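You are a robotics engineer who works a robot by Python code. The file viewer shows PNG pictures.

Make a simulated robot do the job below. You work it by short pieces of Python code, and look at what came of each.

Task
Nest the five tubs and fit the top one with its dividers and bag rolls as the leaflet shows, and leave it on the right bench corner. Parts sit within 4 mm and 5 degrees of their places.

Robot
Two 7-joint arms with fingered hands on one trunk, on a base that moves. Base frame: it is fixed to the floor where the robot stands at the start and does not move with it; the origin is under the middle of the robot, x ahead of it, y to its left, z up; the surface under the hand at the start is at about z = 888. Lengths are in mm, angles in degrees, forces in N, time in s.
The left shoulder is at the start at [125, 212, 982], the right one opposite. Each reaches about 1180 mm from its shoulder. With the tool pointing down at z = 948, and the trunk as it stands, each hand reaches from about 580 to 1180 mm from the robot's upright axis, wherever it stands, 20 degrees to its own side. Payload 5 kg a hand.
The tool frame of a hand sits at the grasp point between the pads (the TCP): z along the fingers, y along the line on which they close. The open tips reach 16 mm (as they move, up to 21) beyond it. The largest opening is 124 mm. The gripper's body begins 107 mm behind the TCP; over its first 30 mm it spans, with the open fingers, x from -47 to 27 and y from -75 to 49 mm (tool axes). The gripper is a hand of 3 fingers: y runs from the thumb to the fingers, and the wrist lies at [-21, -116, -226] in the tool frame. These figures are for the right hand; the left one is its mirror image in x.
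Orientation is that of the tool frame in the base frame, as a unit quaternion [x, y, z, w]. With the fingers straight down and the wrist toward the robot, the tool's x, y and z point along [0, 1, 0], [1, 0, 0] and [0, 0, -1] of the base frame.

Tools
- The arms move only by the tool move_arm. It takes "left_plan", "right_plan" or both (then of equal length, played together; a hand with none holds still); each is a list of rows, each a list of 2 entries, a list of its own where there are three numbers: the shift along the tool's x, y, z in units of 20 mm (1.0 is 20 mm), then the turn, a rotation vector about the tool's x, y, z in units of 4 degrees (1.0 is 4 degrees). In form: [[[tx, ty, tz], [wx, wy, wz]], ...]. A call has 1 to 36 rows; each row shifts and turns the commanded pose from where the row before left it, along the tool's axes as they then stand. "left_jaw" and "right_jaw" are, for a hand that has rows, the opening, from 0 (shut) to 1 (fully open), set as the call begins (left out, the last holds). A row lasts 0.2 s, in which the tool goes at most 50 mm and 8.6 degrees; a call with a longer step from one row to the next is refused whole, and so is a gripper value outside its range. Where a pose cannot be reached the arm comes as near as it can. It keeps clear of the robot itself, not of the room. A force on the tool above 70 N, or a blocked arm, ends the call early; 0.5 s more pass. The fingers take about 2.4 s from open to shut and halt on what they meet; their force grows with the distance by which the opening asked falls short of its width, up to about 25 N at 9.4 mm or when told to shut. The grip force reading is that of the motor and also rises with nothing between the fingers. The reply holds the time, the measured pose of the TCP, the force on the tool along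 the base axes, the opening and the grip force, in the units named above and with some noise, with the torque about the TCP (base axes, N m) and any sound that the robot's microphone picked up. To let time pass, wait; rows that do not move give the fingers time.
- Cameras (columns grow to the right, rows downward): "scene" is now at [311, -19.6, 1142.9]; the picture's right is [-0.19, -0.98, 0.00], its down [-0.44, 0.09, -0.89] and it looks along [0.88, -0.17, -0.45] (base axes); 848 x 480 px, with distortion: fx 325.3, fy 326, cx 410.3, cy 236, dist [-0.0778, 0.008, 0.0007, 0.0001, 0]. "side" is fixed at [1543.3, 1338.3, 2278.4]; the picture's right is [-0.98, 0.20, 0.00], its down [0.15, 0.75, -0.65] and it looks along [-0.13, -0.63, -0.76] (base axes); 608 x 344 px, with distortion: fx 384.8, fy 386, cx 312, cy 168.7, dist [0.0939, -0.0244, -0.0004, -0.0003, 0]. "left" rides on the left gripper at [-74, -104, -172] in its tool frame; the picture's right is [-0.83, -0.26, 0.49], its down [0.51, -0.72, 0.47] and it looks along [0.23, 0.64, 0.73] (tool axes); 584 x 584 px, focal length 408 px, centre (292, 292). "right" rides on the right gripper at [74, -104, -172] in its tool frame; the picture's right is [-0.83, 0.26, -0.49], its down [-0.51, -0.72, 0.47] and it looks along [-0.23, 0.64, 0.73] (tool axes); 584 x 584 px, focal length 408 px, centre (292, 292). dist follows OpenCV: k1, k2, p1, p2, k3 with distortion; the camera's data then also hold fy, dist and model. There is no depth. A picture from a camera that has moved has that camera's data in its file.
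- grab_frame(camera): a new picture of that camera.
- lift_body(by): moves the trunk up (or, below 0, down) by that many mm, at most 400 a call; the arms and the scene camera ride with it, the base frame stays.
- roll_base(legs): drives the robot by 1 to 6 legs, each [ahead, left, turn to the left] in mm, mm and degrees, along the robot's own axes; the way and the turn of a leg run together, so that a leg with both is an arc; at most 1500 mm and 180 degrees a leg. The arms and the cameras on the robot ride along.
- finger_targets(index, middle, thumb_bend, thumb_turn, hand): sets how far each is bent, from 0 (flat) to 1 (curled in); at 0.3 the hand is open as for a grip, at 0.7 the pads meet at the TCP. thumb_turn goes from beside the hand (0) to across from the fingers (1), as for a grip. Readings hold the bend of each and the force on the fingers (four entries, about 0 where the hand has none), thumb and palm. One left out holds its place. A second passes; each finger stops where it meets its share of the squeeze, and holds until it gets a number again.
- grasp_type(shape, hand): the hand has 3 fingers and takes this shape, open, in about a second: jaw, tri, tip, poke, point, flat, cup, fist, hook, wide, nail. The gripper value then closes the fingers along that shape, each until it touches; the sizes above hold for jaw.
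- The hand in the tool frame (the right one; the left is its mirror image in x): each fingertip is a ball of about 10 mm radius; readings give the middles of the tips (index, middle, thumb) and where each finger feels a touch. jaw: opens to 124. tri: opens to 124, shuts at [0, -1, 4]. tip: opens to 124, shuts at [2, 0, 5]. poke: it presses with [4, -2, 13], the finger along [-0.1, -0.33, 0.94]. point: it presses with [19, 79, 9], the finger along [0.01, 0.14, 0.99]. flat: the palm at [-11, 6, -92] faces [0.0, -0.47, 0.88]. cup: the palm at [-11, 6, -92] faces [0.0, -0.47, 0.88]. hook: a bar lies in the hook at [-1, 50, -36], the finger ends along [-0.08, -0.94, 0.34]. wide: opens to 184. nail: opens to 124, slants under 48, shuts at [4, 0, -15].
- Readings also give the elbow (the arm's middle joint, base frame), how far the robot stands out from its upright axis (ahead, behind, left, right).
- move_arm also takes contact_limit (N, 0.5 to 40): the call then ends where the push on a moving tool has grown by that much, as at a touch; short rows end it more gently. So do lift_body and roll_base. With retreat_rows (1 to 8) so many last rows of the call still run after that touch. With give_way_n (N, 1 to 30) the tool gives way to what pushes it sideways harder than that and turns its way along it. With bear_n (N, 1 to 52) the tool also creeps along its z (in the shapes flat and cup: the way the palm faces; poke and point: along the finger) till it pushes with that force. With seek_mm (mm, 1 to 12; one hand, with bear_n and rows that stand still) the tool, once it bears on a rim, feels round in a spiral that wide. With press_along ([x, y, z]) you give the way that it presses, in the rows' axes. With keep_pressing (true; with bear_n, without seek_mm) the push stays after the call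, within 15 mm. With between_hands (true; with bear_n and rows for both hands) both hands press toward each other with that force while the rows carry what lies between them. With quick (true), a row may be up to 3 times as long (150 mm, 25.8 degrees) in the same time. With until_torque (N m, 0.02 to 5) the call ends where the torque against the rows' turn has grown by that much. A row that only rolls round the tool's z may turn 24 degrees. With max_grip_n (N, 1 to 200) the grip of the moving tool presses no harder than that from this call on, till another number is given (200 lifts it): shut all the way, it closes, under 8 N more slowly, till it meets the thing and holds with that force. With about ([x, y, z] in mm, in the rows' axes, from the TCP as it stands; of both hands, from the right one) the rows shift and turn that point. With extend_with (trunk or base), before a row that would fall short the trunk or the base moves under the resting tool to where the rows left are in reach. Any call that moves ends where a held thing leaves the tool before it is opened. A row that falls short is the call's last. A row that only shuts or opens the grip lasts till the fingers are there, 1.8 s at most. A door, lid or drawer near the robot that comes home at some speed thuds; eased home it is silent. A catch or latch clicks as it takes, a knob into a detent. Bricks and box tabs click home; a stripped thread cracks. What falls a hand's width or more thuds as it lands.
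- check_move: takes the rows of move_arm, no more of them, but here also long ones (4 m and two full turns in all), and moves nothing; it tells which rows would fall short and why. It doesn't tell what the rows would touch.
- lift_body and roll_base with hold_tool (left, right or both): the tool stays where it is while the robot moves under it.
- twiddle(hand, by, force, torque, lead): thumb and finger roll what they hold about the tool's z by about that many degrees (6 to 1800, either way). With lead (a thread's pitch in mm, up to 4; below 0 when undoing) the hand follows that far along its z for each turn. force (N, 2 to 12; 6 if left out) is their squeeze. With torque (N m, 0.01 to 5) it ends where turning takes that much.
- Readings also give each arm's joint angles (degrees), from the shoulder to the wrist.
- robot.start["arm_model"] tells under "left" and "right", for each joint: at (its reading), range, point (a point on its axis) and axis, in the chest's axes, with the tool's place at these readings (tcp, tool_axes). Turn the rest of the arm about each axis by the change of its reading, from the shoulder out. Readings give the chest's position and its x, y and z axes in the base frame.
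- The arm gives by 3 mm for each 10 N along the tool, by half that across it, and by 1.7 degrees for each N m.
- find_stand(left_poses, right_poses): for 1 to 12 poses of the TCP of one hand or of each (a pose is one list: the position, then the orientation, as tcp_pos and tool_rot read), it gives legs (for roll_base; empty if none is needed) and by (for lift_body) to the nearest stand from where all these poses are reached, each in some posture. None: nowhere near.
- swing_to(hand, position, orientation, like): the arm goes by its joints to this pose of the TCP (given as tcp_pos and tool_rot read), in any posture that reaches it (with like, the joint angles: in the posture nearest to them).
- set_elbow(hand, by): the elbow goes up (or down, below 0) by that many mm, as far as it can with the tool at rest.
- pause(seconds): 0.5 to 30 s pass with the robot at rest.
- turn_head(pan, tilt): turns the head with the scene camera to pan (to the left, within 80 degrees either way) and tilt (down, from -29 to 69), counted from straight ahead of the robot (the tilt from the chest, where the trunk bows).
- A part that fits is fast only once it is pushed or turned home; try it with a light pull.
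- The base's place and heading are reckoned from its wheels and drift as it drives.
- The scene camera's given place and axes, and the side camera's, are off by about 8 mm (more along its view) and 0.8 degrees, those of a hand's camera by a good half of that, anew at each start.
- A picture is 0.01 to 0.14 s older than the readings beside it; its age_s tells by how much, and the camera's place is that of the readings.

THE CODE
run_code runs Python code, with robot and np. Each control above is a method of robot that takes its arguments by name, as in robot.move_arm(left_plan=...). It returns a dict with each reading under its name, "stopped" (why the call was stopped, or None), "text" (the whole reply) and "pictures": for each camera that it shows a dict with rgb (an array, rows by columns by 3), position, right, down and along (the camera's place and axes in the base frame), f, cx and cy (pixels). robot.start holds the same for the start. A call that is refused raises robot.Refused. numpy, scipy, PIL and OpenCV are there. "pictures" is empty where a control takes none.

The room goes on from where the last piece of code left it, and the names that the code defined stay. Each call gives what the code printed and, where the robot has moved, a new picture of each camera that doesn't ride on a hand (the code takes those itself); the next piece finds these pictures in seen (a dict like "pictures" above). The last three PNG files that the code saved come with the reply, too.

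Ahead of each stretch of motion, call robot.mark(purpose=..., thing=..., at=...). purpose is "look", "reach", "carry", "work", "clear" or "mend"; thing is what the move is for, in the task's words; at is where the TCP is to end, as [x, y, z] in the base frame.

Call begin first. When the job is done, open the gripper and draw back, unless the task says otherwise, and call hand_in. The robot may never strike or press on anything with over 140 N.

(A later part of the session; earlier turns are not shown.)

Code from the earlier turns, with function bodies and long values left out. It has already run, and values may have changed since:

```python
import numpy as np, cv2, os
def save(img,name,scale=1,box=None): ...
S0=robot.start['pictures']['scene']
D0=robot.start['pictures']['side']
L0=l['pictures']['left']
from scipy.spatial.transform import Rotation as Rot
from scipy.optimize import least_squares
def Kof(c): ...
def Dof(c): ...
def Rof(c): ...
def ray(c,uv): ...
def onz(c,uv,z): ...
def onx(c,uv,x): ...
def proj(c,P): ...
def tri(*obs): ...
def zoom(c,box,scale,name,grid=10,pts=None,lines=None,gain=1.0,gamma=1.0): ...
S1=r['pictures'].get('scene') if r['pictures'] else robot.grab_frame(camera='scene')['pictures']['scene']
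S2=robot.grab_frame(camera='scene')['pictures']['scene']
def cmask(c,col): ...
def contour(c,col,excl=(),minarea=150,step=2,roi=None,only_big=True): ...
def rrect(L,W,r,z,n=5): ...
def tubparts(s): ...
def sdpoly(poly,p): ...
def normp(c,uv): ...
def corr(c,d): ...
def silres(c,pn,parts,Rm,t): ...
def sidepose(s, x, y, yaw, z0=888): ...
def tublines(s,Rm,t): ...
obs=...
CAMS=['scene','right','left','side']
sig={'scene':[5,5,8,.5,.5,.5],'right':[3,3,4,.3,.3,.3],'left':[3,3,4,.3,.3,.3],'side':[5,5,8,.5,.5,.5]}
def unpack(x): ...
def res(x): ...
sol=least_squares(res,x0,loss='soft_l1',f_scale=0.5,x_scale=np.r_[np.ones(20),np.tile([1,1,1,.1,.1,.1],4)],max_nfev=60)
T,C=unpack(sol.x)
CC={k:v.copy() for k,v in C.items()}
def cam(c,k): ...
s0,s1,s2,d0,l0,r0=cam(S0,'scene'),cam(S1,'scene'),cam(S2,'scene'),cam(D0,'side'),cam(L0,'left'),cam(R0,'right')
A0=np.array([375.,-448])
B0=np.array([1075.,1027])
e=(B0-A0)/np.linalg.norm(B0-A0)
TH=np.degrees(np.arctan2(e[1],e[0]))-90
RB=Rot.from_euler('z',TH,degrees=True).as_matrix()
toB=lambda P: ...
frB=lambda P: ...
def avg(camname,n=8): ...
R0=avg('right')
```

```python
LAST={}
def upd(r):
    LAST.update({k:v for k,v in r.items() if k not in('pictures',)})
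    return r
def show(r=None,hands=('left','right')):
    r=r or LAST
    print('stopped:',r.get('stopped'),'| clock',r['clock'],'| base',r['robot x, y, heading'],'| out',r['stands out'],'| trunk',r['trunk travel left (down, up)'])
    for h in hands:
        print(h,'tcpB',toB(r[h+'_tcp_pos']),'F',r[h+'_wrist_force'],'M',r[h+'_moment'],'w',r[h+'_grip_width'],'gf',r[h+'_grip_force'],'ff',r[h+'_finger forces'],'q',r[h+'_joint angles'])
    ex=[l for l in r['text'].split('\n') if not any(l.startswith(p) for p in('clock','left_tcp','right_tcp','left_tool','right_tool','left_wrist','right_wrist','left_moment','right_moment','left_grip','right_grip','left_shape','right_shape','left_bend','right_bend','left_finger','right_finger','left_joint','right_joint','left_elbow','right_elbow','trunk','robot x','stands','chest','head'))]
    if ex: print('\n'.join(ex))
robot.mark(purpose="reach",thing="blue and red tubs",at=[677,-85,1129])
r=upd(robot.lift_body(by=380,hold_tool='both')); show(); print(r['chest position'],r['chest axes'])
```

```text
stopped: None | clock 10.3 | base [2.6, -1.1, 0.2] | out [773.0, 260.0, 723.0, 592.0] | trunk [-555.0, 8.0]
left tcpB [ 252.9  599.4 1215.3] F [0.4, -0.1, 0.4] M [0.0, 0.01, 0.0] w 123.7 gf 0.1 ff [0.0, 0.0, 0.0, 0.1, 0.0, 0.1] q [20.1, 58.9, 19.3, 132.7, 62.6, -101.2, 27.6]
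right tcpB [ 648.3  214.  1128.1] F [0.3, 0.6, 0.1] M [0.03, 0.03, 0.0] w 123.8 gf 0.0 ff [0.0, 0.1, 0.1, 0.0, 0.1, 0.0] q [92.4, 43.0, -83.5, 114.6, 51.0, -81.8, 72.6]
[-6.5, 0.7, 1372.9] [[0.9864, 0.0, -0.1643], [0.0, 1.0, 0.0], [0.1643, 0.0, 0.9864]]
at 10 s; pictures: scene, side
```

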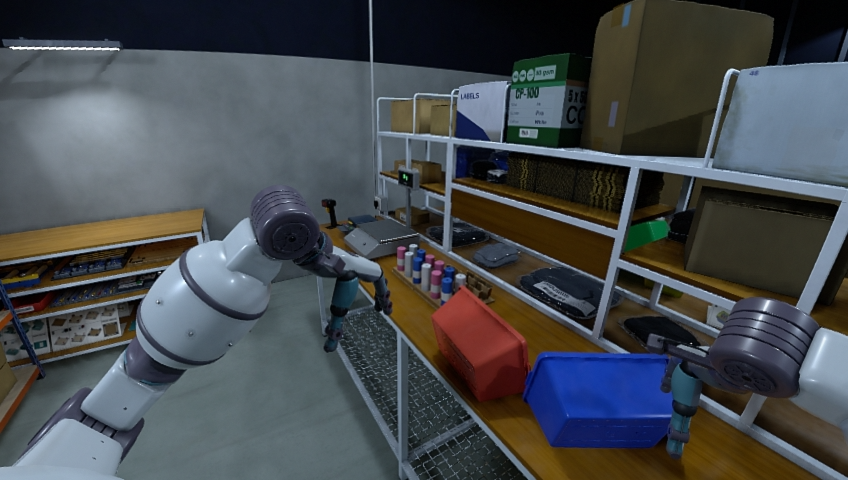

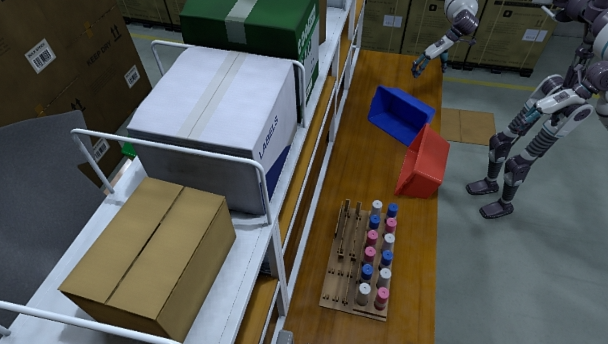

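```python
AM=robot.start['arm_model']
class Arm:
    def __init__(s,h):
        m=AM[h]; s.h=h; s.q0=np.array(m['at']); s.rng=np.array(m['range']); s.P=np.array(m['point']); s.A=np.array(m['axis']); s.A/=np.linalg.norm(s.A,axis=1)[:,None]
        s.t=np.array(m['tcp']); u,_,vt=np.linalg.svd(np.array(m['tool_axes']).T); s.R=u@vt
        s.K=[np.array([[0,-a[2],a[1]],[a[2],0,-a[0]],[-a[1],a[0],0]]) for a in s.A]; s.K2=[k@k for k in s.K]
    def fk(s,q):
        R=np.eye(3); t=np.zeros(3); pts=[]; ax=[]
        for i in range(7):
            pts.append(R@s.P[i]+t); ax.append(R@s.A[i])
            a=np.radians(q[i]-s.q0[i]); Ri=np.eye(3)+np.sin(a)*s.K[i]+(1-np.cos(a))*s.K2[i]
            t=R@(s.P[i]-Ri@s.P[i])+t; R=R@Ri
        return R@s.t+t,R@s.R,np.array(pts),np.array(ax)
    def ik(s,p,R,q,it=60,center=0.0,margin=3):
        q=np.array(q,float); lo=s.rng[:,0]+margin; hi=s.rng[:,1]-margin
        for k in range(it):
            pp,RR,pts,ax=s.fk(q)
            e=np.r_[(p-pp)/300,Rot.from_matrix(R@RR.T).as_rotvec()]
            if np.abs(e).max()<5e-4 and (center==0 or k>it//2): break
            J=np.r_[np.cross(ax,pp-pts).T/300,ax.T]
            n=np.linalg.norm(e); 
            if n>0.5: e*=0.5/n
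            W=np.ones(7)
            for rep in range(3):
                Jw=J*W; Ji=Jw.T@np.linalg.inv(Jw@Jw.T+2e-4*np.eye(6)); dq=W*(Ji@e)
                if center and k<=it//2:
                    z=(q-(lo+hi)/2)/((hi-lo)/2); g=-center*z**5*W
                    dq+=W*((np.eye(7)-Ji@Jw)@g)
                qn=q+np.degrees(dq); bad=((qn<lo)&(dq<0))|((qn>hi)&(dq>0))
                if not (bad&(W>0)).any(): break
                W[bad]=0
            q=np.clip(q+np.degrees(dq),lo,hi)
        pp,RR,pts,ax=s.fk(q)
        return q,np.linalg.norm(p-pp),np.degrees(np.linalg.norm(Rot.from_matrix(R@RR.T).as_rotvec()))
ARM={h:Arm(h) for h in('left','right')}
def chest(r=None):
    r=r or LAST
    u,_,vt=np.linalg.svd(np.array(r['chest axes']).T); return np.array(r['chest position']),u@vt
def pose(h,r=None):
    r=r or LAST; return np.array(r[h+'_tcp_pos'],float),Rot.from_quat(r[h+'_tool_rot']).as_matrix()
for h in ARM:
    cp,cR=chest(); p,R,pts,ax=ARM[h].fk(LAST[h+'_joint angles'])
    print(h,cp+cR@p,LAST[h+'_tcp_pos'],np.degrees(Rot.from_matrix(cR@R@pose(h)[1].T).as_rotvec()),'elbow',cp+cR@pts[3],LAST[h+'_elbow'])
    print(ARM[h].fk(np.zeros(7))[0],ARM[h].fk(np.zeros(7))[1].round(2).tolist(),ARM[h].fk(np.zeros(7))[2],ARM[h].fk(np.zeros(7))[3].round(2).tolist(),sep='\n')
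S3=avg('scene'); print(S3['position'],S3['along'])
zoom(S3,(380,230,720,470),5,'a.png',20,gain=1.3)
```

```text
left [ 485.   432.6 1213.7] [485.5, 433.1, 1215.3] [ 0.1  0.  -0. ] elbow [  90.3  628.2 1143. ] [90.4, 628.8, 1142.8]
[  -23.2   190.2 -1169.8]
[[-0.0, 0.8, -0.6], [1.0, 0.0, -0.0], [-0.0, -0.6, -0.8]]
[[  20.   127.9    0. ]
 [  20.   211.7    0. ]
 [  19.9  211.7 -143.6]
 [  55.9  211.7 -478.4]
 [  19.9  211.6 -619.7]
 [  20.   211.6 -919.9]
 [  19.9  211.6 -975. ]]
[[0.0, -1.0, 0.0], [1.0, 0.0, -0.0], [0.0, 0.0, 1.0], [0.0, -1.0, 0.0], [0.0, 0.0, 1.0], [0.0, -1.0, 0.0], [0.0, -0.0, 1.0]]
right [ 676.5  -84.  1127.6] [677.5, -84.6, 1128.1] [ 0. -0.  0.] elbow [ 385.1 -511.2 1327.6] [385.8, -512.6, 1324.6]
[  -23.2  -190.4 -1169.8]
[[0.0, 0.8, -0.6], [1.0, -0.0, 0.0], [-0.0, -0.6, -0.8]]
[[  20.  -128.     0. ]
 [  20.  -211.7    0. ]
 [  20.  -211.8 -143.5]
 [  56.  -211.7 -478.4]
 [  20.  -211.8 -619.7]
 [  20.  -211.7 -920. ]
 [  20.  -211.7 -975. ]]
[[0.0, -1.0, 0.0], [-1.0, 0.0, -0.0], [0.0, 0.0, -1.0], [-0.0, -1.0, 0.0], [0.0, -0.0, -1.0], [-0.0, -1.0, 0.0], [0.0, -0.0, -1.0]]
[ 127.5   59.1 1575.2] [ 0.8  0.5 -0.3]
at 10 s; pictures: a.png
```

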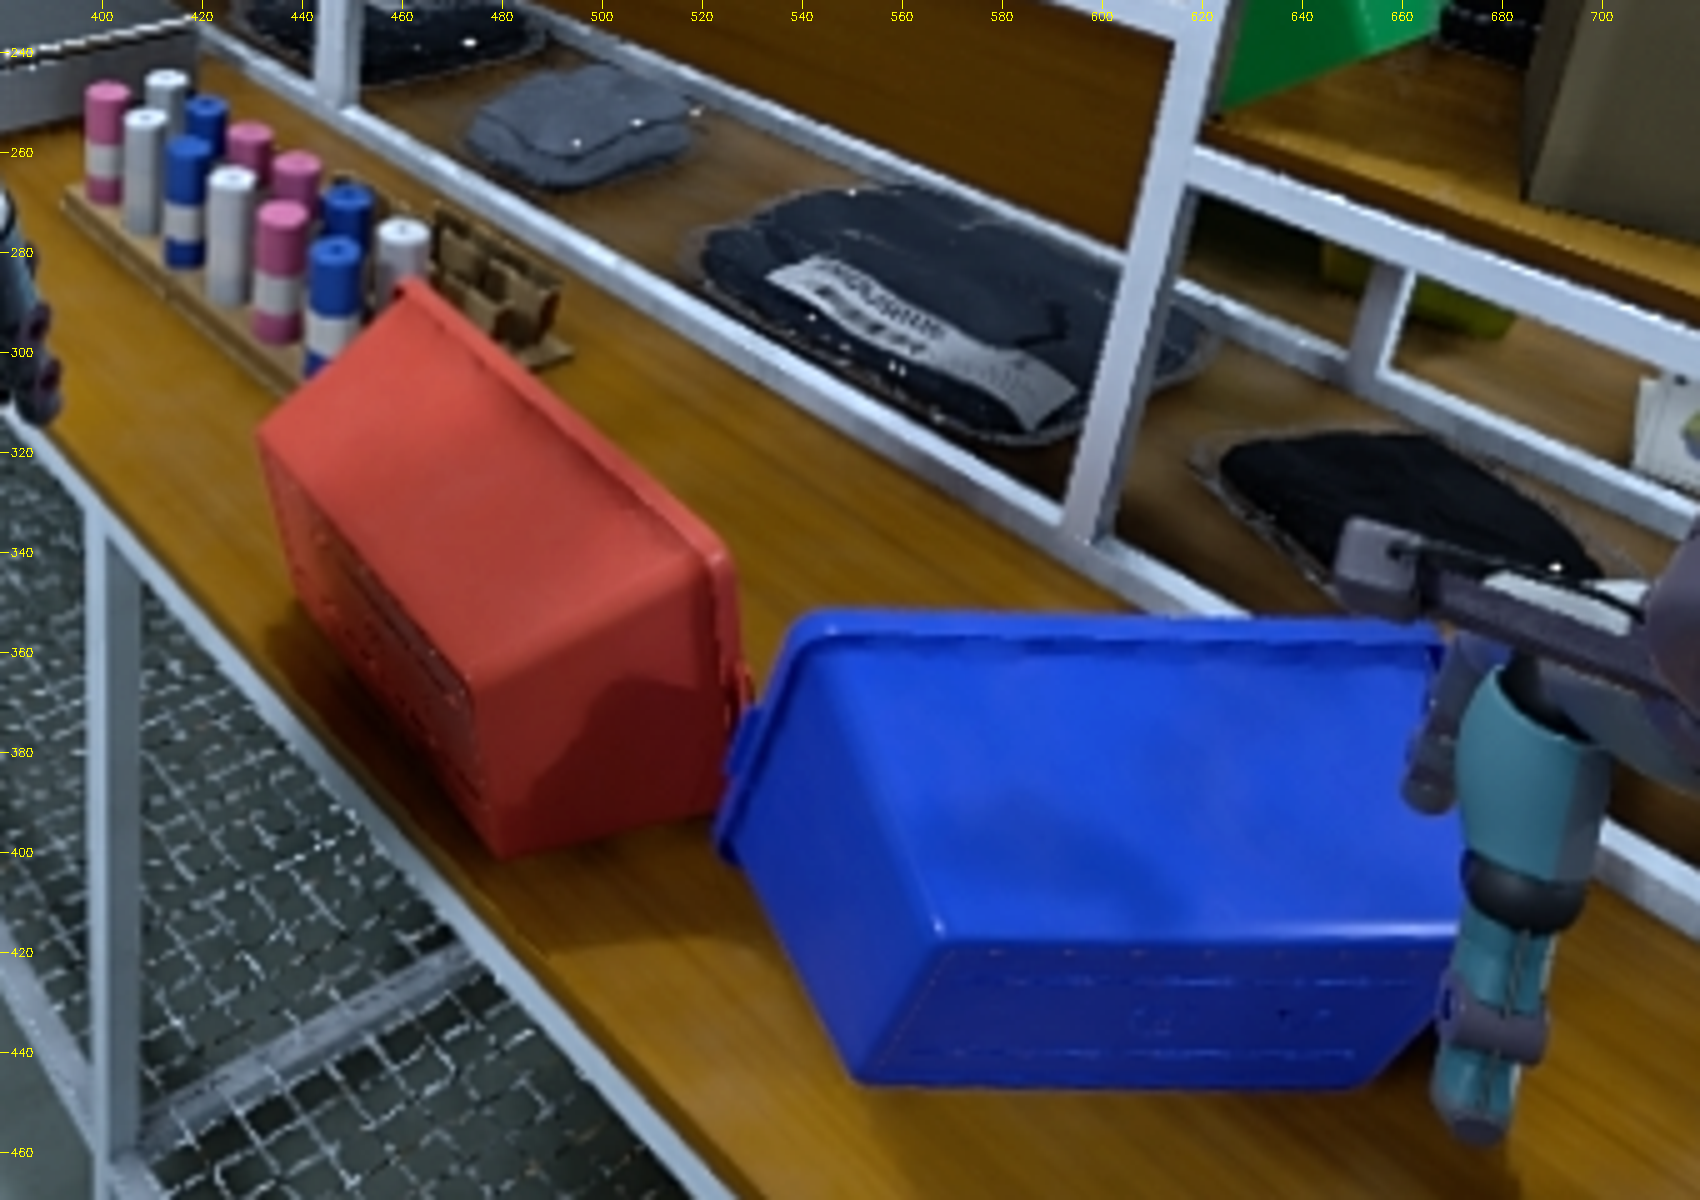

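```python
obs+= [('scene',S3,'blue',contour(S3,'blue',[(520,368,535,392),(660,340,700,440)])),('scene',S3,'red',contour(S3,'red',[(520,358,535,400)]))]
obsn=[(k,c,col,normp(c,p)) for k,c,col,p in obs]
def unpack(x):
    s=np.r_[x[0:9]]
    return {'blue':(s,)+sidepose(s,*x[9:12]),'red':(s,)+sidepose(s,*x[12:15])},{k:x[15+6*i:21+6*i] for i,k in enumerate(CAMS)}
def res(x):
    T,C=unpack(x); out=[]
    for k,c,col,pn in obsn:
        s,Rm,t=T[col]; out.append((silres(corr(c,C[k]),pn,tubparts(s),Rm,t)-x[39+CAMS.index(k)])*0.5)
    out+= [C[k]/np.array(sig[k])*2 for k in CAMS]
    out.append((x[5:9]-[7,12,18,8])/2); out.append(x[39:43]*2)
    return np.concatenate(out)
x0=np.r_[240,140,290,190,135,6,13,18,10,sol.x[14:20],sol.x[20:44],np.zeros(4)]
sol2=least_squares(res,x0,loss='soft_l1',f_scale=0.5,x_scale=np.r_[np.ones(15),np.tile([1,1,1,.1,.1,.1],4),.2*np.ones(4)],max_nfev=100)
T,C=unpack(sol2.x); print(sol2.x[:15],sol2.x[39:]); print({k:np.round(v,2).tolist() for k,v in C.items()}); print(np.median(np.abs(sol2.fun))*2)
for k in T: print(k,toB(T[k][2]),toB(T[k][1][:,2])*100)
for nm,c,k,box,sc in(('a.png',S2,'scene',(385,140,810,345),4),('b.png',S3,'scene',(420,270,700,460),5),('c.png',R0,'right',(0,50,400,360),3)):
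    cc=corr(c,C[k]); zoom(c,box,sc,nm,0,lines=[proj(cc,L) for col in T for L in tublines(*T[col])],gain=1.3)
```

```text
[243.4 145.  297.5 196.6 134.1   4.9  14.1  19.4  15.  776.1 -10.5  31.2 807.7 370.  -32.9] [-0.8  0.2 -1.5 -0.6]
{'scene': [-6.09, 0.24, -4.19, 0.02, -0.22, -0.55], 'right': [-0.57, 4.06, -0.06, -0.01, -0.28, 0.01], 'left': [-1.66, -1.91, -0.41, 0.38, -0.47, 0.46], 'side': [-0.98, 0.43, 0.1, -0.12, -0.16, 0.82]}
0.5185359496996267
blue [693.8 305.4 957.9] [53.3 80.7 25.3]
red [549.8 683.4 957.9] [ 95.9 -12.7  25.3]
at 10 s; pictures: a.png, b.png, c.png
```

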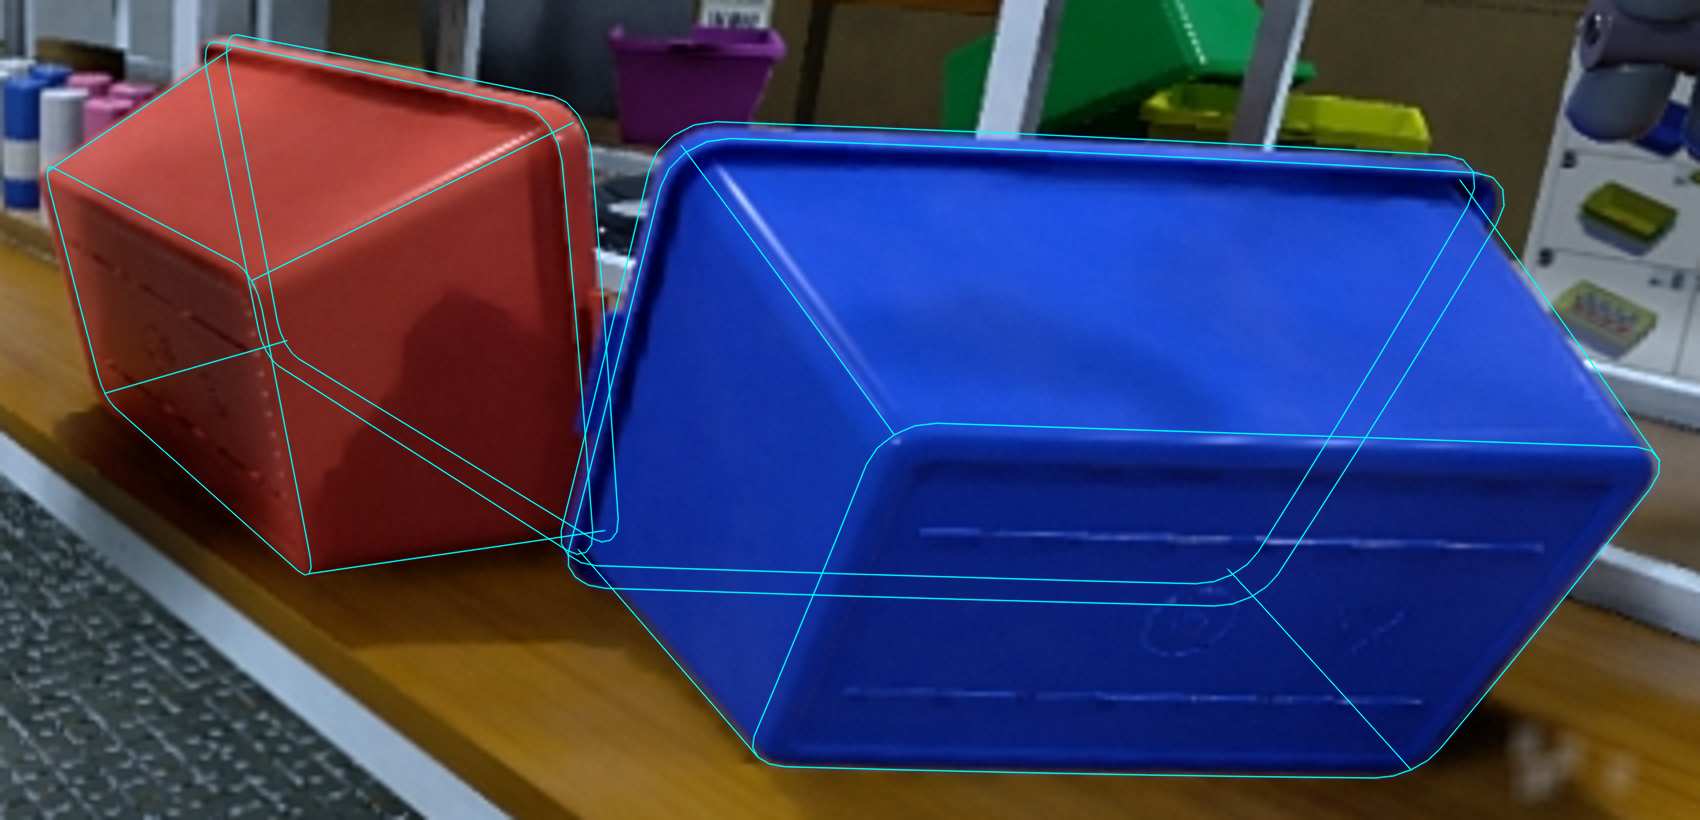

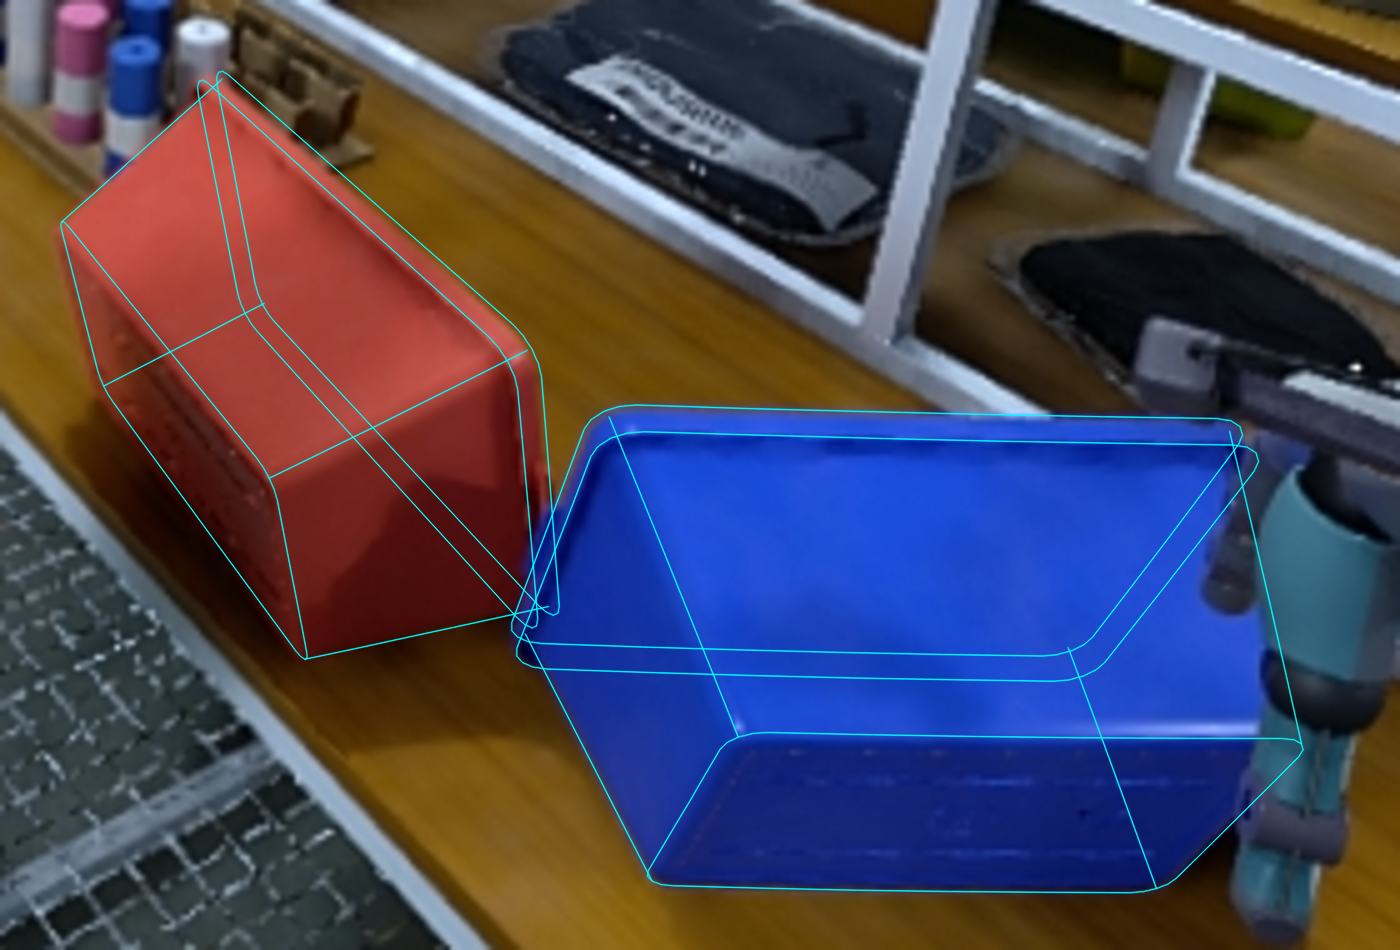

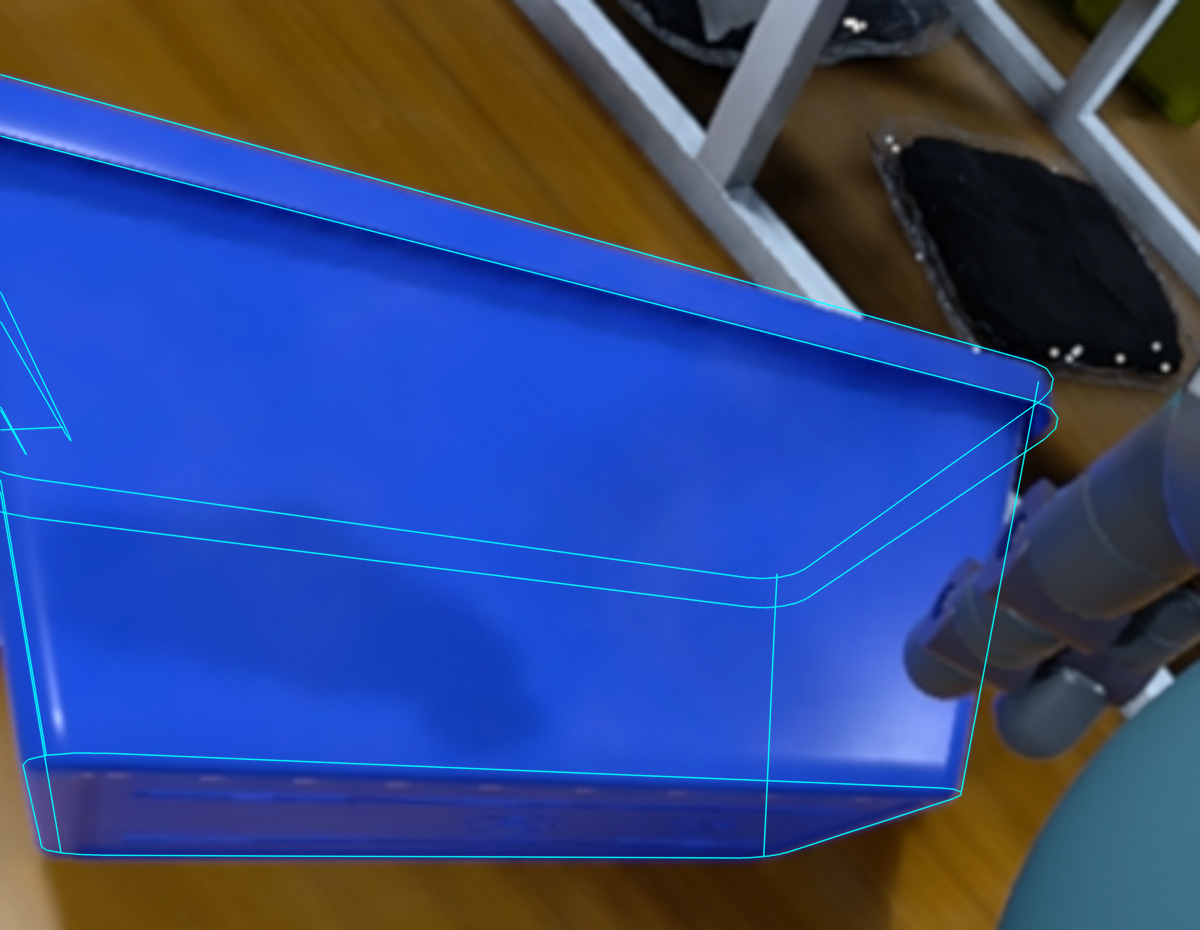

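```python
CC={k:v.copy() for k,v in C.items()}
TUB=np.array([241,143,294,194,134,5.5,13.5,19,13.])
def Rz(a): return Rot.from_euler('z',a,degrees=True).as_matrix()
def Ry(a): return Rot.from_euler('y',a,degrees=True).as_matrix()
def Rx(a): return Rot.from_euler('x',a,degrees=True).as_matrix()
def Rv(v,a): v=np.array(v,float); return Rot.from_rotvec(v/np.linalg.norm(v)*np.radians(a)).as_matrix()
def frame(y,z):
    z=np.array(z,float); z/=np.linalg.norm(z); y=np.array(y,float); y=y-z*(y@z); y/=np.linalg.norm(y); return np.stack([np.cross(y,z),y,z],1)
DR=np.degrees(np.arctan2((TUB[3]-TUB[1])/2,TUB[4]))
def wallgrip(side,d=28,s=0,tilt=0,thumb_out=True,lean=0):
    # pose of tool in tub frame; side: unit outward direction in tub frame
    n=np.array(side,float); half=TUB[2]/2 if abs(n[0])>.5 else TUB[3]/2; a=np.radians(DR); Z=np.array([0,0,1.]); tv=np.cross(Z,n)
    p=n*(half-1-d*np.tan(a))+Z*(TUB[4]-d)+tv*s
    z=-n*np.sin(a)-Z*np.cos(a); y=-n*np.cos(a)+Z*np.sin(a)
    R=frame(y if thumb_out else -y,z)@Ry(tilt)@Rx(lean)
    return p-R[:,2]*4.5,R
def comp(A,B): return A[0]+A[1]@B[0],A[1]@B[1]
def inv(A): return -A[1].T@A[0],A[1].T
TB={k:(toB(T[k][2]),RB.T@T[k][1]) for k in T}
CH0=(np.array([-9,1.8,1373.]),Ry(9.46))
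def chestB(base,ch=None): return comp((np.array([base[0],base[1],0.]),Rz(base[2])),ch or CH0)
def swivel_solutions(h,P,ch,n=36):
    # analytic-ish: many seeds
    p,R=comp(inv(ch),P); A=ARM[h]; out=[]
    for seed in SEEDS:
        q,ep,er=A.ik(p,R,seed,it=40,center=0.15)
        if ep<1 and er<.5:
            m=np.minimum(q-A.rng[:,0],A.rng[:,1]-q); out.append((m.min(),q,ch[0]+ch[1]@A.fk(q)[2][3]))
    return sorted(out,key=lambda o:-o[0])
SEEDS=[[20,59,19,110,62,-90,27],[92,43,-83,100,51,-80,72],[40,30,-30,90,0,-60,0],[60,70,-60,80,60,-90,-90],[60,70,-60,80,100,-90,120],[20,30,0,80,-60,70,0]]
import itertools,time
t0=time.time()
for col,h in(('blue','right'),('blue','left'),('red','left'),('red','right')):
  for base in((2,0,25.6),(150,450,0),(150,550,-20)):
    for tilt in(-30,0,30):
        G=comp(TB[col],wallgrip((0,1,0),tilt=tilt)); pre=(G[0]-G[1][:,2]*60,G[1])
        s=swivel_solutions(h,pre,chestB(base))
        print(col,h,base,tilt,'wrist',G[0]+G[1]@np.array([0,-116,-226]),(round(s[0][0]),s[0][1].round(),s[0][2].round()) if s else None)
print(time.time()-t0)
```

```text
blue right (2, 0, 25.6) -30 wrist [ 713.4  544.1 1262.9] None
blue right (2, 0, 25.6) 0 wrist [ 825.   503.8 1276.2] None
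blue right (2, 0, 25.6) 30 wrist [ 905.8  417.  1262.9] None
blue right (150, 450, 0) -30 wrist [ 713.4  544.1 1262.9] (18, array([ 112.,    9., -115.,   94.,   89.,  -97.,    1.]), array([ 631.,  201., 1458.]))
blue right (150, 450, 0) 0 wrist [ 825.   503.8 1276.2] (13, array([ 106.,   11., -109.,   75.,  103., -102.,    4.]), array([ 635.,  180., 1412.]))
blue right (150, 450, 0) 30 wrist [ 905.8  417.  1262.9] (9, array([ 100.,   16., -103.,   61.,  116., -106.,   13.]), array([ 631.,  144., 1363.]))
blue right (150, 550, -20) -30 wrist [ 713.4  544.1 1262.9] (19, array([ 109.,   -1., -111.,   91.,   82.,  -96.,  -10.]), array([ 547.,  226., 1440.]))
blue right (150, 550, -20) 0 wrist [ 825.   503.8 1276.2] (13, array([ 105.,   -3., -109.,   66.,   99., -102.,   -9.]), array([ 555.,  246., 1407.]))
blue right (150, 550, -20) 30 wrist [ 905.8  417.  1262.9] (4, array([  99.,   -5., -105.,   42.,  111., -111.,   -5.]), array([ 560.,  262., 1354.]))
blue left (2, 0, 25.6) -30 wrist [ 713.4  544.1 1262.9] (32, array([ 90.,  23., -80.,  45., 112., -83.,  74.]), array([ 257.,  531., 1300.]))
blue left (2, 0, 25.6) 0 wrist [ 825.   503.8 1276.2] None
blue left (2, 0, 25.6) 30 wrist [ 905.8  417.  1262.9] None
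blue left (150, 450, 0) -30 wrist [ 713.4  544.1 1262.9] (27, array([ 62.,  42., -56., 117.,  76., -76., 144.]), array([ 470.,  964., 1160.]))
blue left (150, 450, 0) 0 wrist [ 825.   503.8 1276.2] (38, array([ 93.,  36., -90.,  93., 111., -77., 110.]), array([ 569.,  912., 1327.]))
blue left (150, 450, 0) 30 wrist [ 905.8  417.  1262.9] (16, array([ 98.,  16., -99.,  65., 121., -99.,  81.]), array([ 630.,  761., 1355.]))
blue left (150, 550, -20) -30 wrist [ 713.4  544.1 1262.9] (19, array([ 36.,  35., -21., 125.,  59., -95., 149.]), array([ 521.,  922., 1028.]))
blue left (150, 550, -20) 0 wrist [ 825.   503.8 1276.2] (42, array([ 98.,  51., -96., 102., 111., -67., 122.]), array([ 661.,  963., 1356.]))
blue left (150, 550, -20) 30 wrist [ 905.8  417.  1262.9] (22, array([ 98.,  34., -97.,  75., 122., -93.,  93.]), array([ 706.,  825., 1353.]))
red left (2, 0, 25.6) -30 wrist [ 773.1  770.1 1262.9] None
red left (2, 0, 25.6) 0 wrist [ 785.6  652.1 1276.2] None
red left (2, 0, 25.6) 30 wrist [ 742.8  541.6 1262.9] None
red left (150, 450, 0) -30 wrist [ 773.1  770.1 1262.9] (25, array([ 95.,  58., -95.,  94., 119., -90.,  51.]), array([ 446., 1048., 1345.]))
red left (150, 450, 0) 0 wrist [ 785.6  652.1 1276.2] (17, array([ 105.,   43., -106.,   93.,  111.,  -98.,   41.]), array([ 531.,  967., 1396.]))
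red left (150, 450, 0) 30 wrist [ 742.8  541.6 1262.9] (14, array([ 112.,   30., -117.,   98.,  103., -101.,   32.]), array([ 583.,  877., 1449.]))
red left (150, 550, -20) -30 wrist [ 773.1  770.1 1262.9] (32, array([ 85.,  78., -84., 109., 117., -83.,  64.]), array([ 516., 1133., 1339.]))
red left (150, 550, -20) 0 wrist [ 785.6  652.1 1276.2] (18, array([ 101.,   62., -100.,  105.,  111.,  -97.,   55.]), array([ 613., 1040., 1368.]))
red left (150, 550, -20) 30 wrist [ 742.8  541.6 1262.9] (14, array([ 112.,   45., -117.,  106.,  106., -101.,   45.]), array([ 675.,  924., 1434.]))
red right (2, 0, 25.6) -30 wrist [ 773.1  770.1 1262.9] None
red right (2, 0, 25.6) 0 wrist [ 785.6  652.1 1276.2] None
red right (2, 0, 25.6) 30 wrist [ 742.8  541.6 1262.9] None
red right (150, 450, 0) -30 wrist [ 773.1  770.1 1262.9] (6, array([ 100.,  -15., -104.,   51.,  113., -109.,   50.]), array([ 615.,  394., 1365.]))
red right (150, 450, 0) 0 wrist [ 785.6  652.1 1276.2] (22, array([ 95.,   6., -93.,  74., 114., -93.,  75.]), array([ 639.,  229., 1334.]))
red right (150, 450, 0) 30 wrist [ 742.8  541.6 1262.9] (45, array([ 90.,  24., -88.,  96., 108., -70.,  99.]), array([ 606.,   79., 1295.]))
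red right (150, 550, -20) -30 wrist [ 773.1  770.1 1262.9] None
red right (150, 550, -20) 0 wrist [ 785.6  652.1 1276.2] (16, array([ 95.,  -7., -93.,  69., 112., -98.,  65.]), array([ 561.,  278., 1332.]))
red right (150, 550, -20) 30 wrist [ 742.8  541.6 1262.9] (34, array([ 90.,  11., -89.,  89., 112., -77.,  86.]), array([ 510.,  133., 1295.]))
1.8688535690307617
at 10 s; pictures: none, as the robot has not moved
```

```python
def poseB(h,r=None):
    p,R=pose(h,r); return toB(p),RB.T@R
def baseB(r=None):
    b=(r or LAST)['robot x, y, heading']; p=toB([b[0],b[1],0]); return np.array([p[0],p[1],b[2]-TH])
def camB(c,k):
    c=cam(c,k); d=dict(c)
    for a in('position','right','down','along'): d[a]=toB(c[a])
    return d
def look(k,n=4): 
    raw=avg(k,n); c=camB(raw,k); c['raw']=raw; c['k']=k; c['state']=dict(LAST); return c
def angle(Ra,Rb): return np.degrees(np.linalg.norm(Rot.from_matrix(Ra.T@Rb).as_rotvec()))
from scipy.ndimage import gaussian_filter1d
def path(start,wps,v=46,w=8.0,blend=0.6,n=None,ease=True):
    """wps: (p,R) or (p,R,speed factor). returns list of poses, one per row"""
    P=[np.array(start[0],float)]; Q=[Rot.from_matrix(start[1]).as_quat()]; cur=start; dt=0.05
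    for wp in wps:
        f=wp[2] if len(wp)>2 else 1.0
        p=np.array(wp[0],float); rv=Rot.from_matrix(cur[1].T@wp[1]).as_rotvec()
        Tn=max(np.linalg.norm(p-cur[0])/v,np.degrees(np.linalg.norm(rv))/w)/f
        m=max(1,int(np.ceil(Tn/dt)))
        for i in range(1,m+1):
            P.append(cur[0]+(p-cur[0])*i/m); q=Rot.from_matrix(cur[1]@Rot.from_rotvec(rv*i/m).as_matrix()).as_quat()
            Q.append(q if q@Q[-1]>=0 else -q)
        cur=(p,wp[1])
    P=np.array(P); Q=np.array(Q); sg=blend/dt; pad=int(2.0*sg) if ease else 0
    if blend>0:
        if ease:
            P=np.r_[np.repeat(P[:1],pad,0),P,np.repeat(P[-1:],pad,0)]; Q=np.r_[np.repeat(Q[:1],pad,0),Q,np.repeat(Q[-1:],pad,0)]
        P=gaussian_filter1d(P,sg,axis=0,mode='nearest',truncate=2.0); Q=gaussian_filter1d(Q,sg,axis=0,mode='nearest',truncate=2.0)
        cut=int(pad*.6); 
        if cut: P=P[cut:-cut]; Q=Q[cut:-cut]
    N=max(1,int(np.ceil((len(P)-1)*dt))); N=max(N,n or 0)
    out=[]
    for i in range(1,N+1):
        x=(len(P)-1)*i/N; a=min(int(x),len(P)-2); f=x-a
        q=Q[a]*(1-f)+Q[a+1]*f
        out.append((P[a]*(1-f)+P[a+1]*f,Rot.from_quat(q/np.linalg.norm(q)).as_matrix()))
    out[-1]=(np.array(wps[-1][0],float),wps[-1][1])
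    return out
def rows(start,poses):
    out=[]; cur=start
    for P in poses:
        out.append([(cur[1].T@(P[0]-cur[0])/20).tolist(),(np.degrees(Rot.from_matrix(cur[1].T@P[1]).as_rotvec())/4).tolist()]); cur=P
    return out
def simpath(h,poses,q=None,ch=None,center=0.05):
    if ch is None: cp,cR=chest(); ch=(toB(cp),RB.T@cR)
    q=np.array(LAST[h+'_joint angles'] if q is None else q); A=ARM[h]; out=[]
    for P in poses:
        p,R=comp(inv(ch),P); q,ep,er=A.ik(p,R,q,it=16,center=center,margin=1)
        out.append((q.copy(),ep,er,ch[0]+A.fk(q)[2]@ch[1].T))
    return out
def plans(L=None,R=None,start=None,**kw):
    st={h:(start or {}).get(h) or poseB(h) for h in('left','right')}
    W={h:w for h,w in(('left',L),('right',R)) if w}
    n=max(len(path(st[h],w,**kw)) for h,w in W.items()); kw=dict(kw); kw['n']=max(n,kw.get('n') or 0)
    PP={h:path(st[h],w,**kw) for h,w in W.items()}
    return {h+'_plan':rows(st[h],PP[h]) for h in W},PP
def check(L=None,R=None,**kw):
    pl,PP=plans(L,R,**kw); n=len(next(iter(pl.values())))
    if n>36:
        idx=np.unique(np.linspace(0,n-1,36).round().astype(int))
        pl={h+'_plan':rows(poseB(h),[PP[h][i] for i in idx]) for h in PP}
    r=robot.check_move(**pl); print(n,'rows:',r['text']); return PP
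def go(L=None,R=None,lj=None,rj=None,opt={},hold=0,quiet=False,**kw):
    pl,PP=plans(L,R,**kw)
    for k in pl: pl[k]+= [[[0,0,0],[0,0,0]]]*hold
    n=len(next(iter(pl.values())))
    for i in range(0,n,36):
        a={k:v[i:i+36] for k,v in pl.items()}
        if lj is not None: a['left_jaw']=lj
        if rj is not None: a['right_jaw']=rj
        r=upd(robot.move_arm(**a,**opt))
        if r['stopped']: break
    if not quiet:
        show(r,list(PP))
        for h in PP: print(h,n,'rows, err',poseB(h)[0]-PP[h][-1][0],round(angle(poseB(h)[1],PP[h][-1][1]),1))
    return r
def mark(purpose,thing,pB): robot.mark(purpose=purpose,thing=thing,at=[round(float(x),1) for x in frB(pB)])
def camtool(h):
    c={'left':L0,'right':robot.start['pictures']['right']}[h]; p,R=pose(h,robot.start); c=cam(c,h)
    return R.T@(c['position']-p),R.T@Rof(c)
def vcam(h,P):
    p,R=comp(P,camtool(h)); return dict(position=p,right=R[:,0],down=R[:,1],along=R[:,2],f=408.1,cx=292.,cy=292.)
RD=frame([1,0,0],[0,0,-1])   # fingers down, wrist toward the robot (bench frame, facing +u)
LEAF=np.array([[1498,396,900],[1578,45,900],[1640,60,1160],[1560,410,1160],[1585,90,945]])
for pitch in(25,35,45):
  for yaw in(-10,5,20):
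    P=(np.array([1000,-90,1000.]),Rz(yaw)@Ry(-pitch)@RD); c=vcam('right',P)
    print(pitch,yaw,c['position'],proj(c,LEAF).round().tolist())
print(toB(onz(d0,[(467,187),(480,213),(505,210)],0)))
print('rack beam',toB(onx(s0,[(400,52),(400,63)],1000)))
```

```text
25 -10 [ 846.    10.3 1108.6] [[-137.0, -12.0], [157.0, 140.0], [226.0, -24.0], [-73.0, -272.0], [143.0, 98.0]]
25 5 [ 825.3  -33.  1108.6] [[33.0, 60.0], [238.0, 185.0], [314.0, 47.0], [109.0, -116.0], [230.0, 149.0]]
25 20 [ 816.5  -80.1 1108.6] [[146.0, 117.0], [307.0, 230.0], [391.0, 108.0], [226.0, -19.0], [303.0, 196.0]]
35 -10 [ 830.    13.1 1077.6] [[-164.0, 43.0], [129.0, 190.0], [197.0, 45.0], [-73.0, -168.0], [116.0, 151.0]]
35 5 [ 809.1  -34.4 1077.6] [[5.0, 116.0], [209.0, 232.0], [278.0, 108.0], [89.0, -34.0], [201.0, 198.0]]
35 20 [ 801.2  -85.7 1077.6] [[117.0, 170.0], [278.0, 275.0], [351.0, 161.0], [195.0, 51.0], [273.0, 243.0]]
45 -10 [ 819.5   15.  1044.2] [[-201.0, 93.0], [99.0, 238.0], [168.0, 104.0], [-82.0, -86.0], [86.0, 200.0]]
45 5 [ 798.5  -35.3 1044.2] [[-27.0, 167.0], [180.0, 280.0], [246.0, 162.0], [65.0, 34.0], [172.0, 246.0]]
45 20 [ 791.2  -89.3 1044.2] [[86.0, 221.0], [250.0, 320.0], [317.0, 209.0], [166.0, 111.0], [244.0, 288.0]]
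[[ 142.5  -65.     0. ]
 [  63.3  147.5    0. ]
 [-100.3   83.9    0. ]]
rack beam [[ 955.9  318.3 1184.6]
 [ 955.8  318.4 1165.2]]
at 10 s; pictures: none, as the robot has not moved
```

```python
Rl=Rz(13)@Ry(-35)@RD
W=[(np.array([880,-60,1050.]),Rz(15)@Ry(-28)@RD),(np.array([1040,-60,1012.]),Rl)]
PP=check(R=W)
for q,ep,er,pts in simpath('right',PP['right'])[::3]: print(q,round(ep),pts[3],pts[5])
mark('look','leaflet',W[-1][0])
r=go(R=W)
c=look('right',8); LF1=c
zoom(c,(0,0,400,330),4,'a.png',0,gain=1.5)
```

```text
13 rows: every row is in reach
right fingertips at the last pose, as now bent (base frame): [[975.0, -504.0, 1051.0], [971.0, -529.0, 1051.0], [858.0, -488.0, 971.0]]
[ 91.9  45.4 -83.9 115.2  48.8 -80.1  72.3] 0 [ 561.7 -316.6 1325.8] [ 561.1  126.1 1345.1]
[ 86.5  57.5 -84.  116.1  35.7 -69.3  71.9] 0 [ 520.9 -411.4 1308.7] [ 604.4   23.4 1292.7]
[ 78.6  66.5 -81.8 111.6  21.3 -55.4  75.7] 0 [ 474.8 -478.  1294.8] [ 653.1  -77.1 1232.8]
[ 72.   65.8 -78.2  97.6   8.1 -42.4  82.4] 0 [ 469.5 -477.6 1270.8] [ 731.1 -133.5 1173.7]
[ 69.8  56.1 -73.9  77.2   0.6 -32.   84.2] 0 [ 500.8 -414.1 1232. ] [ 826.3 -131.2 1130.4]
stopped: None | clock 13.4 | base [2.6, -1.1, 0.2] | out [989.0, 260.0, 722.0, 671.0] | trunk [-555.0, 8.0]
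right tcpB [1038.6  -60.1 1013.3] F [-0.3, 0.0, 0.2] M [-0.01, 0.03, -0.01] w 123.9 gf 0.0 ff [0.0, 0.0, 0.1, 0.0, 0.0, 0.0] q [74.7, 56.6, -82.4, 77.0, -0.2, -31.7, 90.0]
right joints allow a turn about the tool's z of: [160.0, -330.0]
right 13 rows, err [-1.4 -0.1  1.3] 0.3
at 13 s; pictures: scene, side, a.png
```

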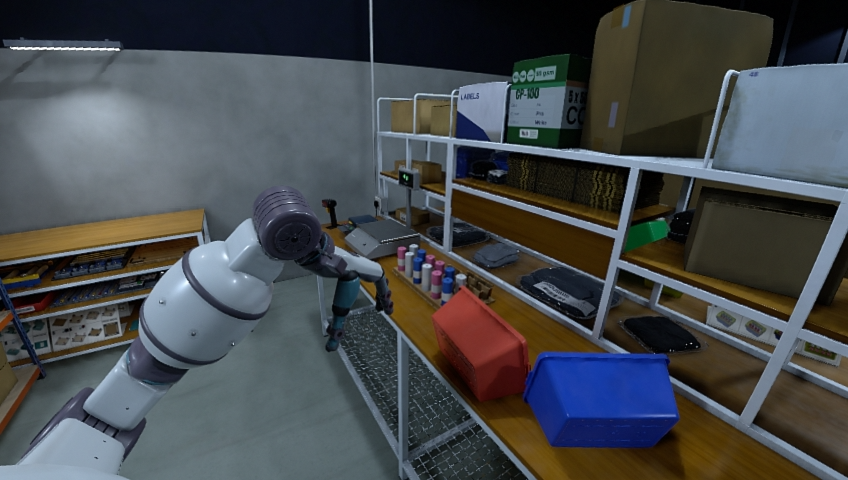

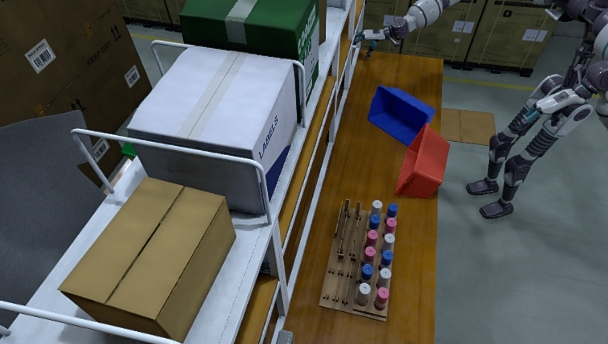

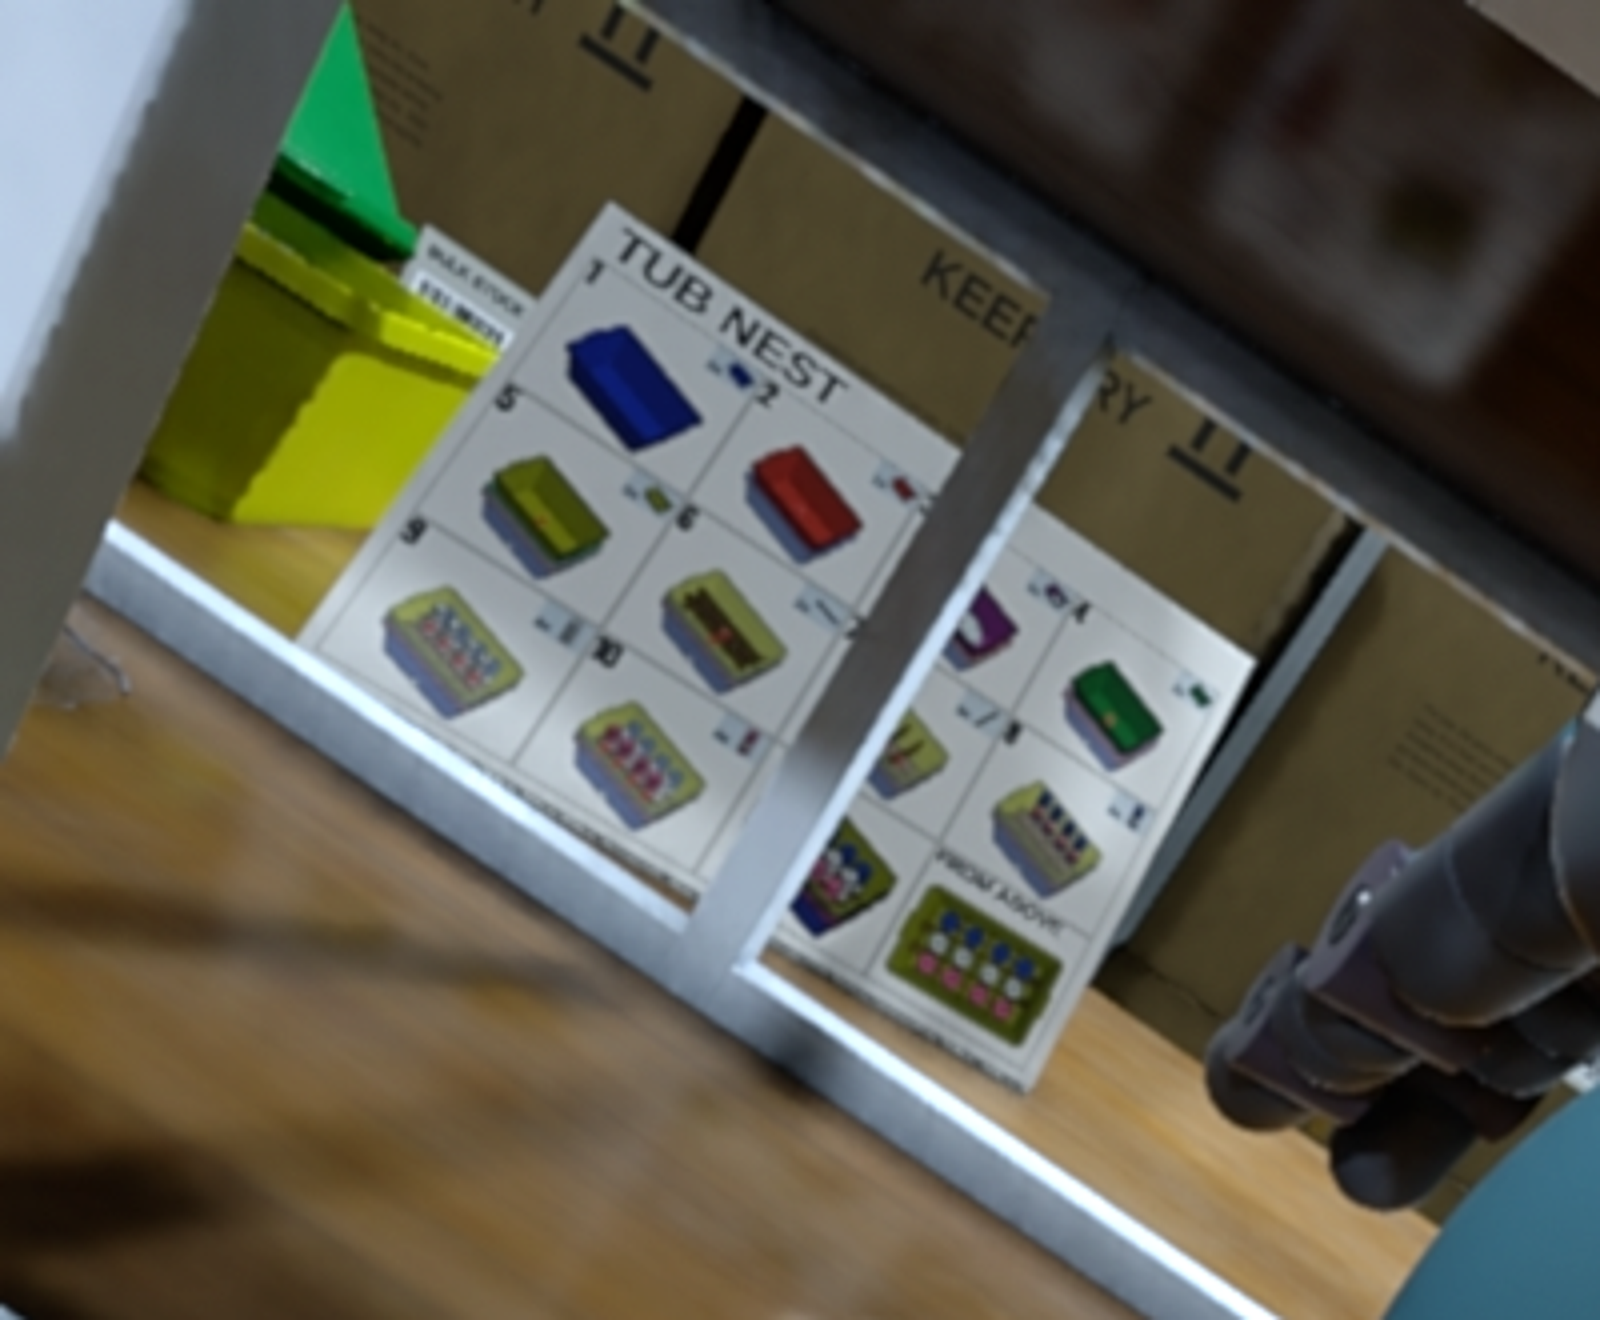

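```python
c=look('right',16); LF1=c
q=np.array([(610,200),(1257,660),(1030,1093),(283,660)])/4-.5
Wd,Hd=1800,1320
Hm=cv2.getPerspectiveTransform(q.astype(np.float32),np.float32([[0,0],[Wd,0],[Wd,Hd],[0,Hd]]))
im=cv2.warpPerspective(c['rgb'],Hm,(Wd,Hd),flags=cv2.INTER_LANCZOS4).astype(np.float32)
sh=np.clip((im+1.2*(im-cv2.GaussianBlur(im,(0,0),9)))*1.5,0,255).astype(np.uint8)
save(sh,'a.png'); save(sh,'b.png',3,(1300,880,1800,1320))
```

```text
at 13 s; pictures: a.png, b.png
```

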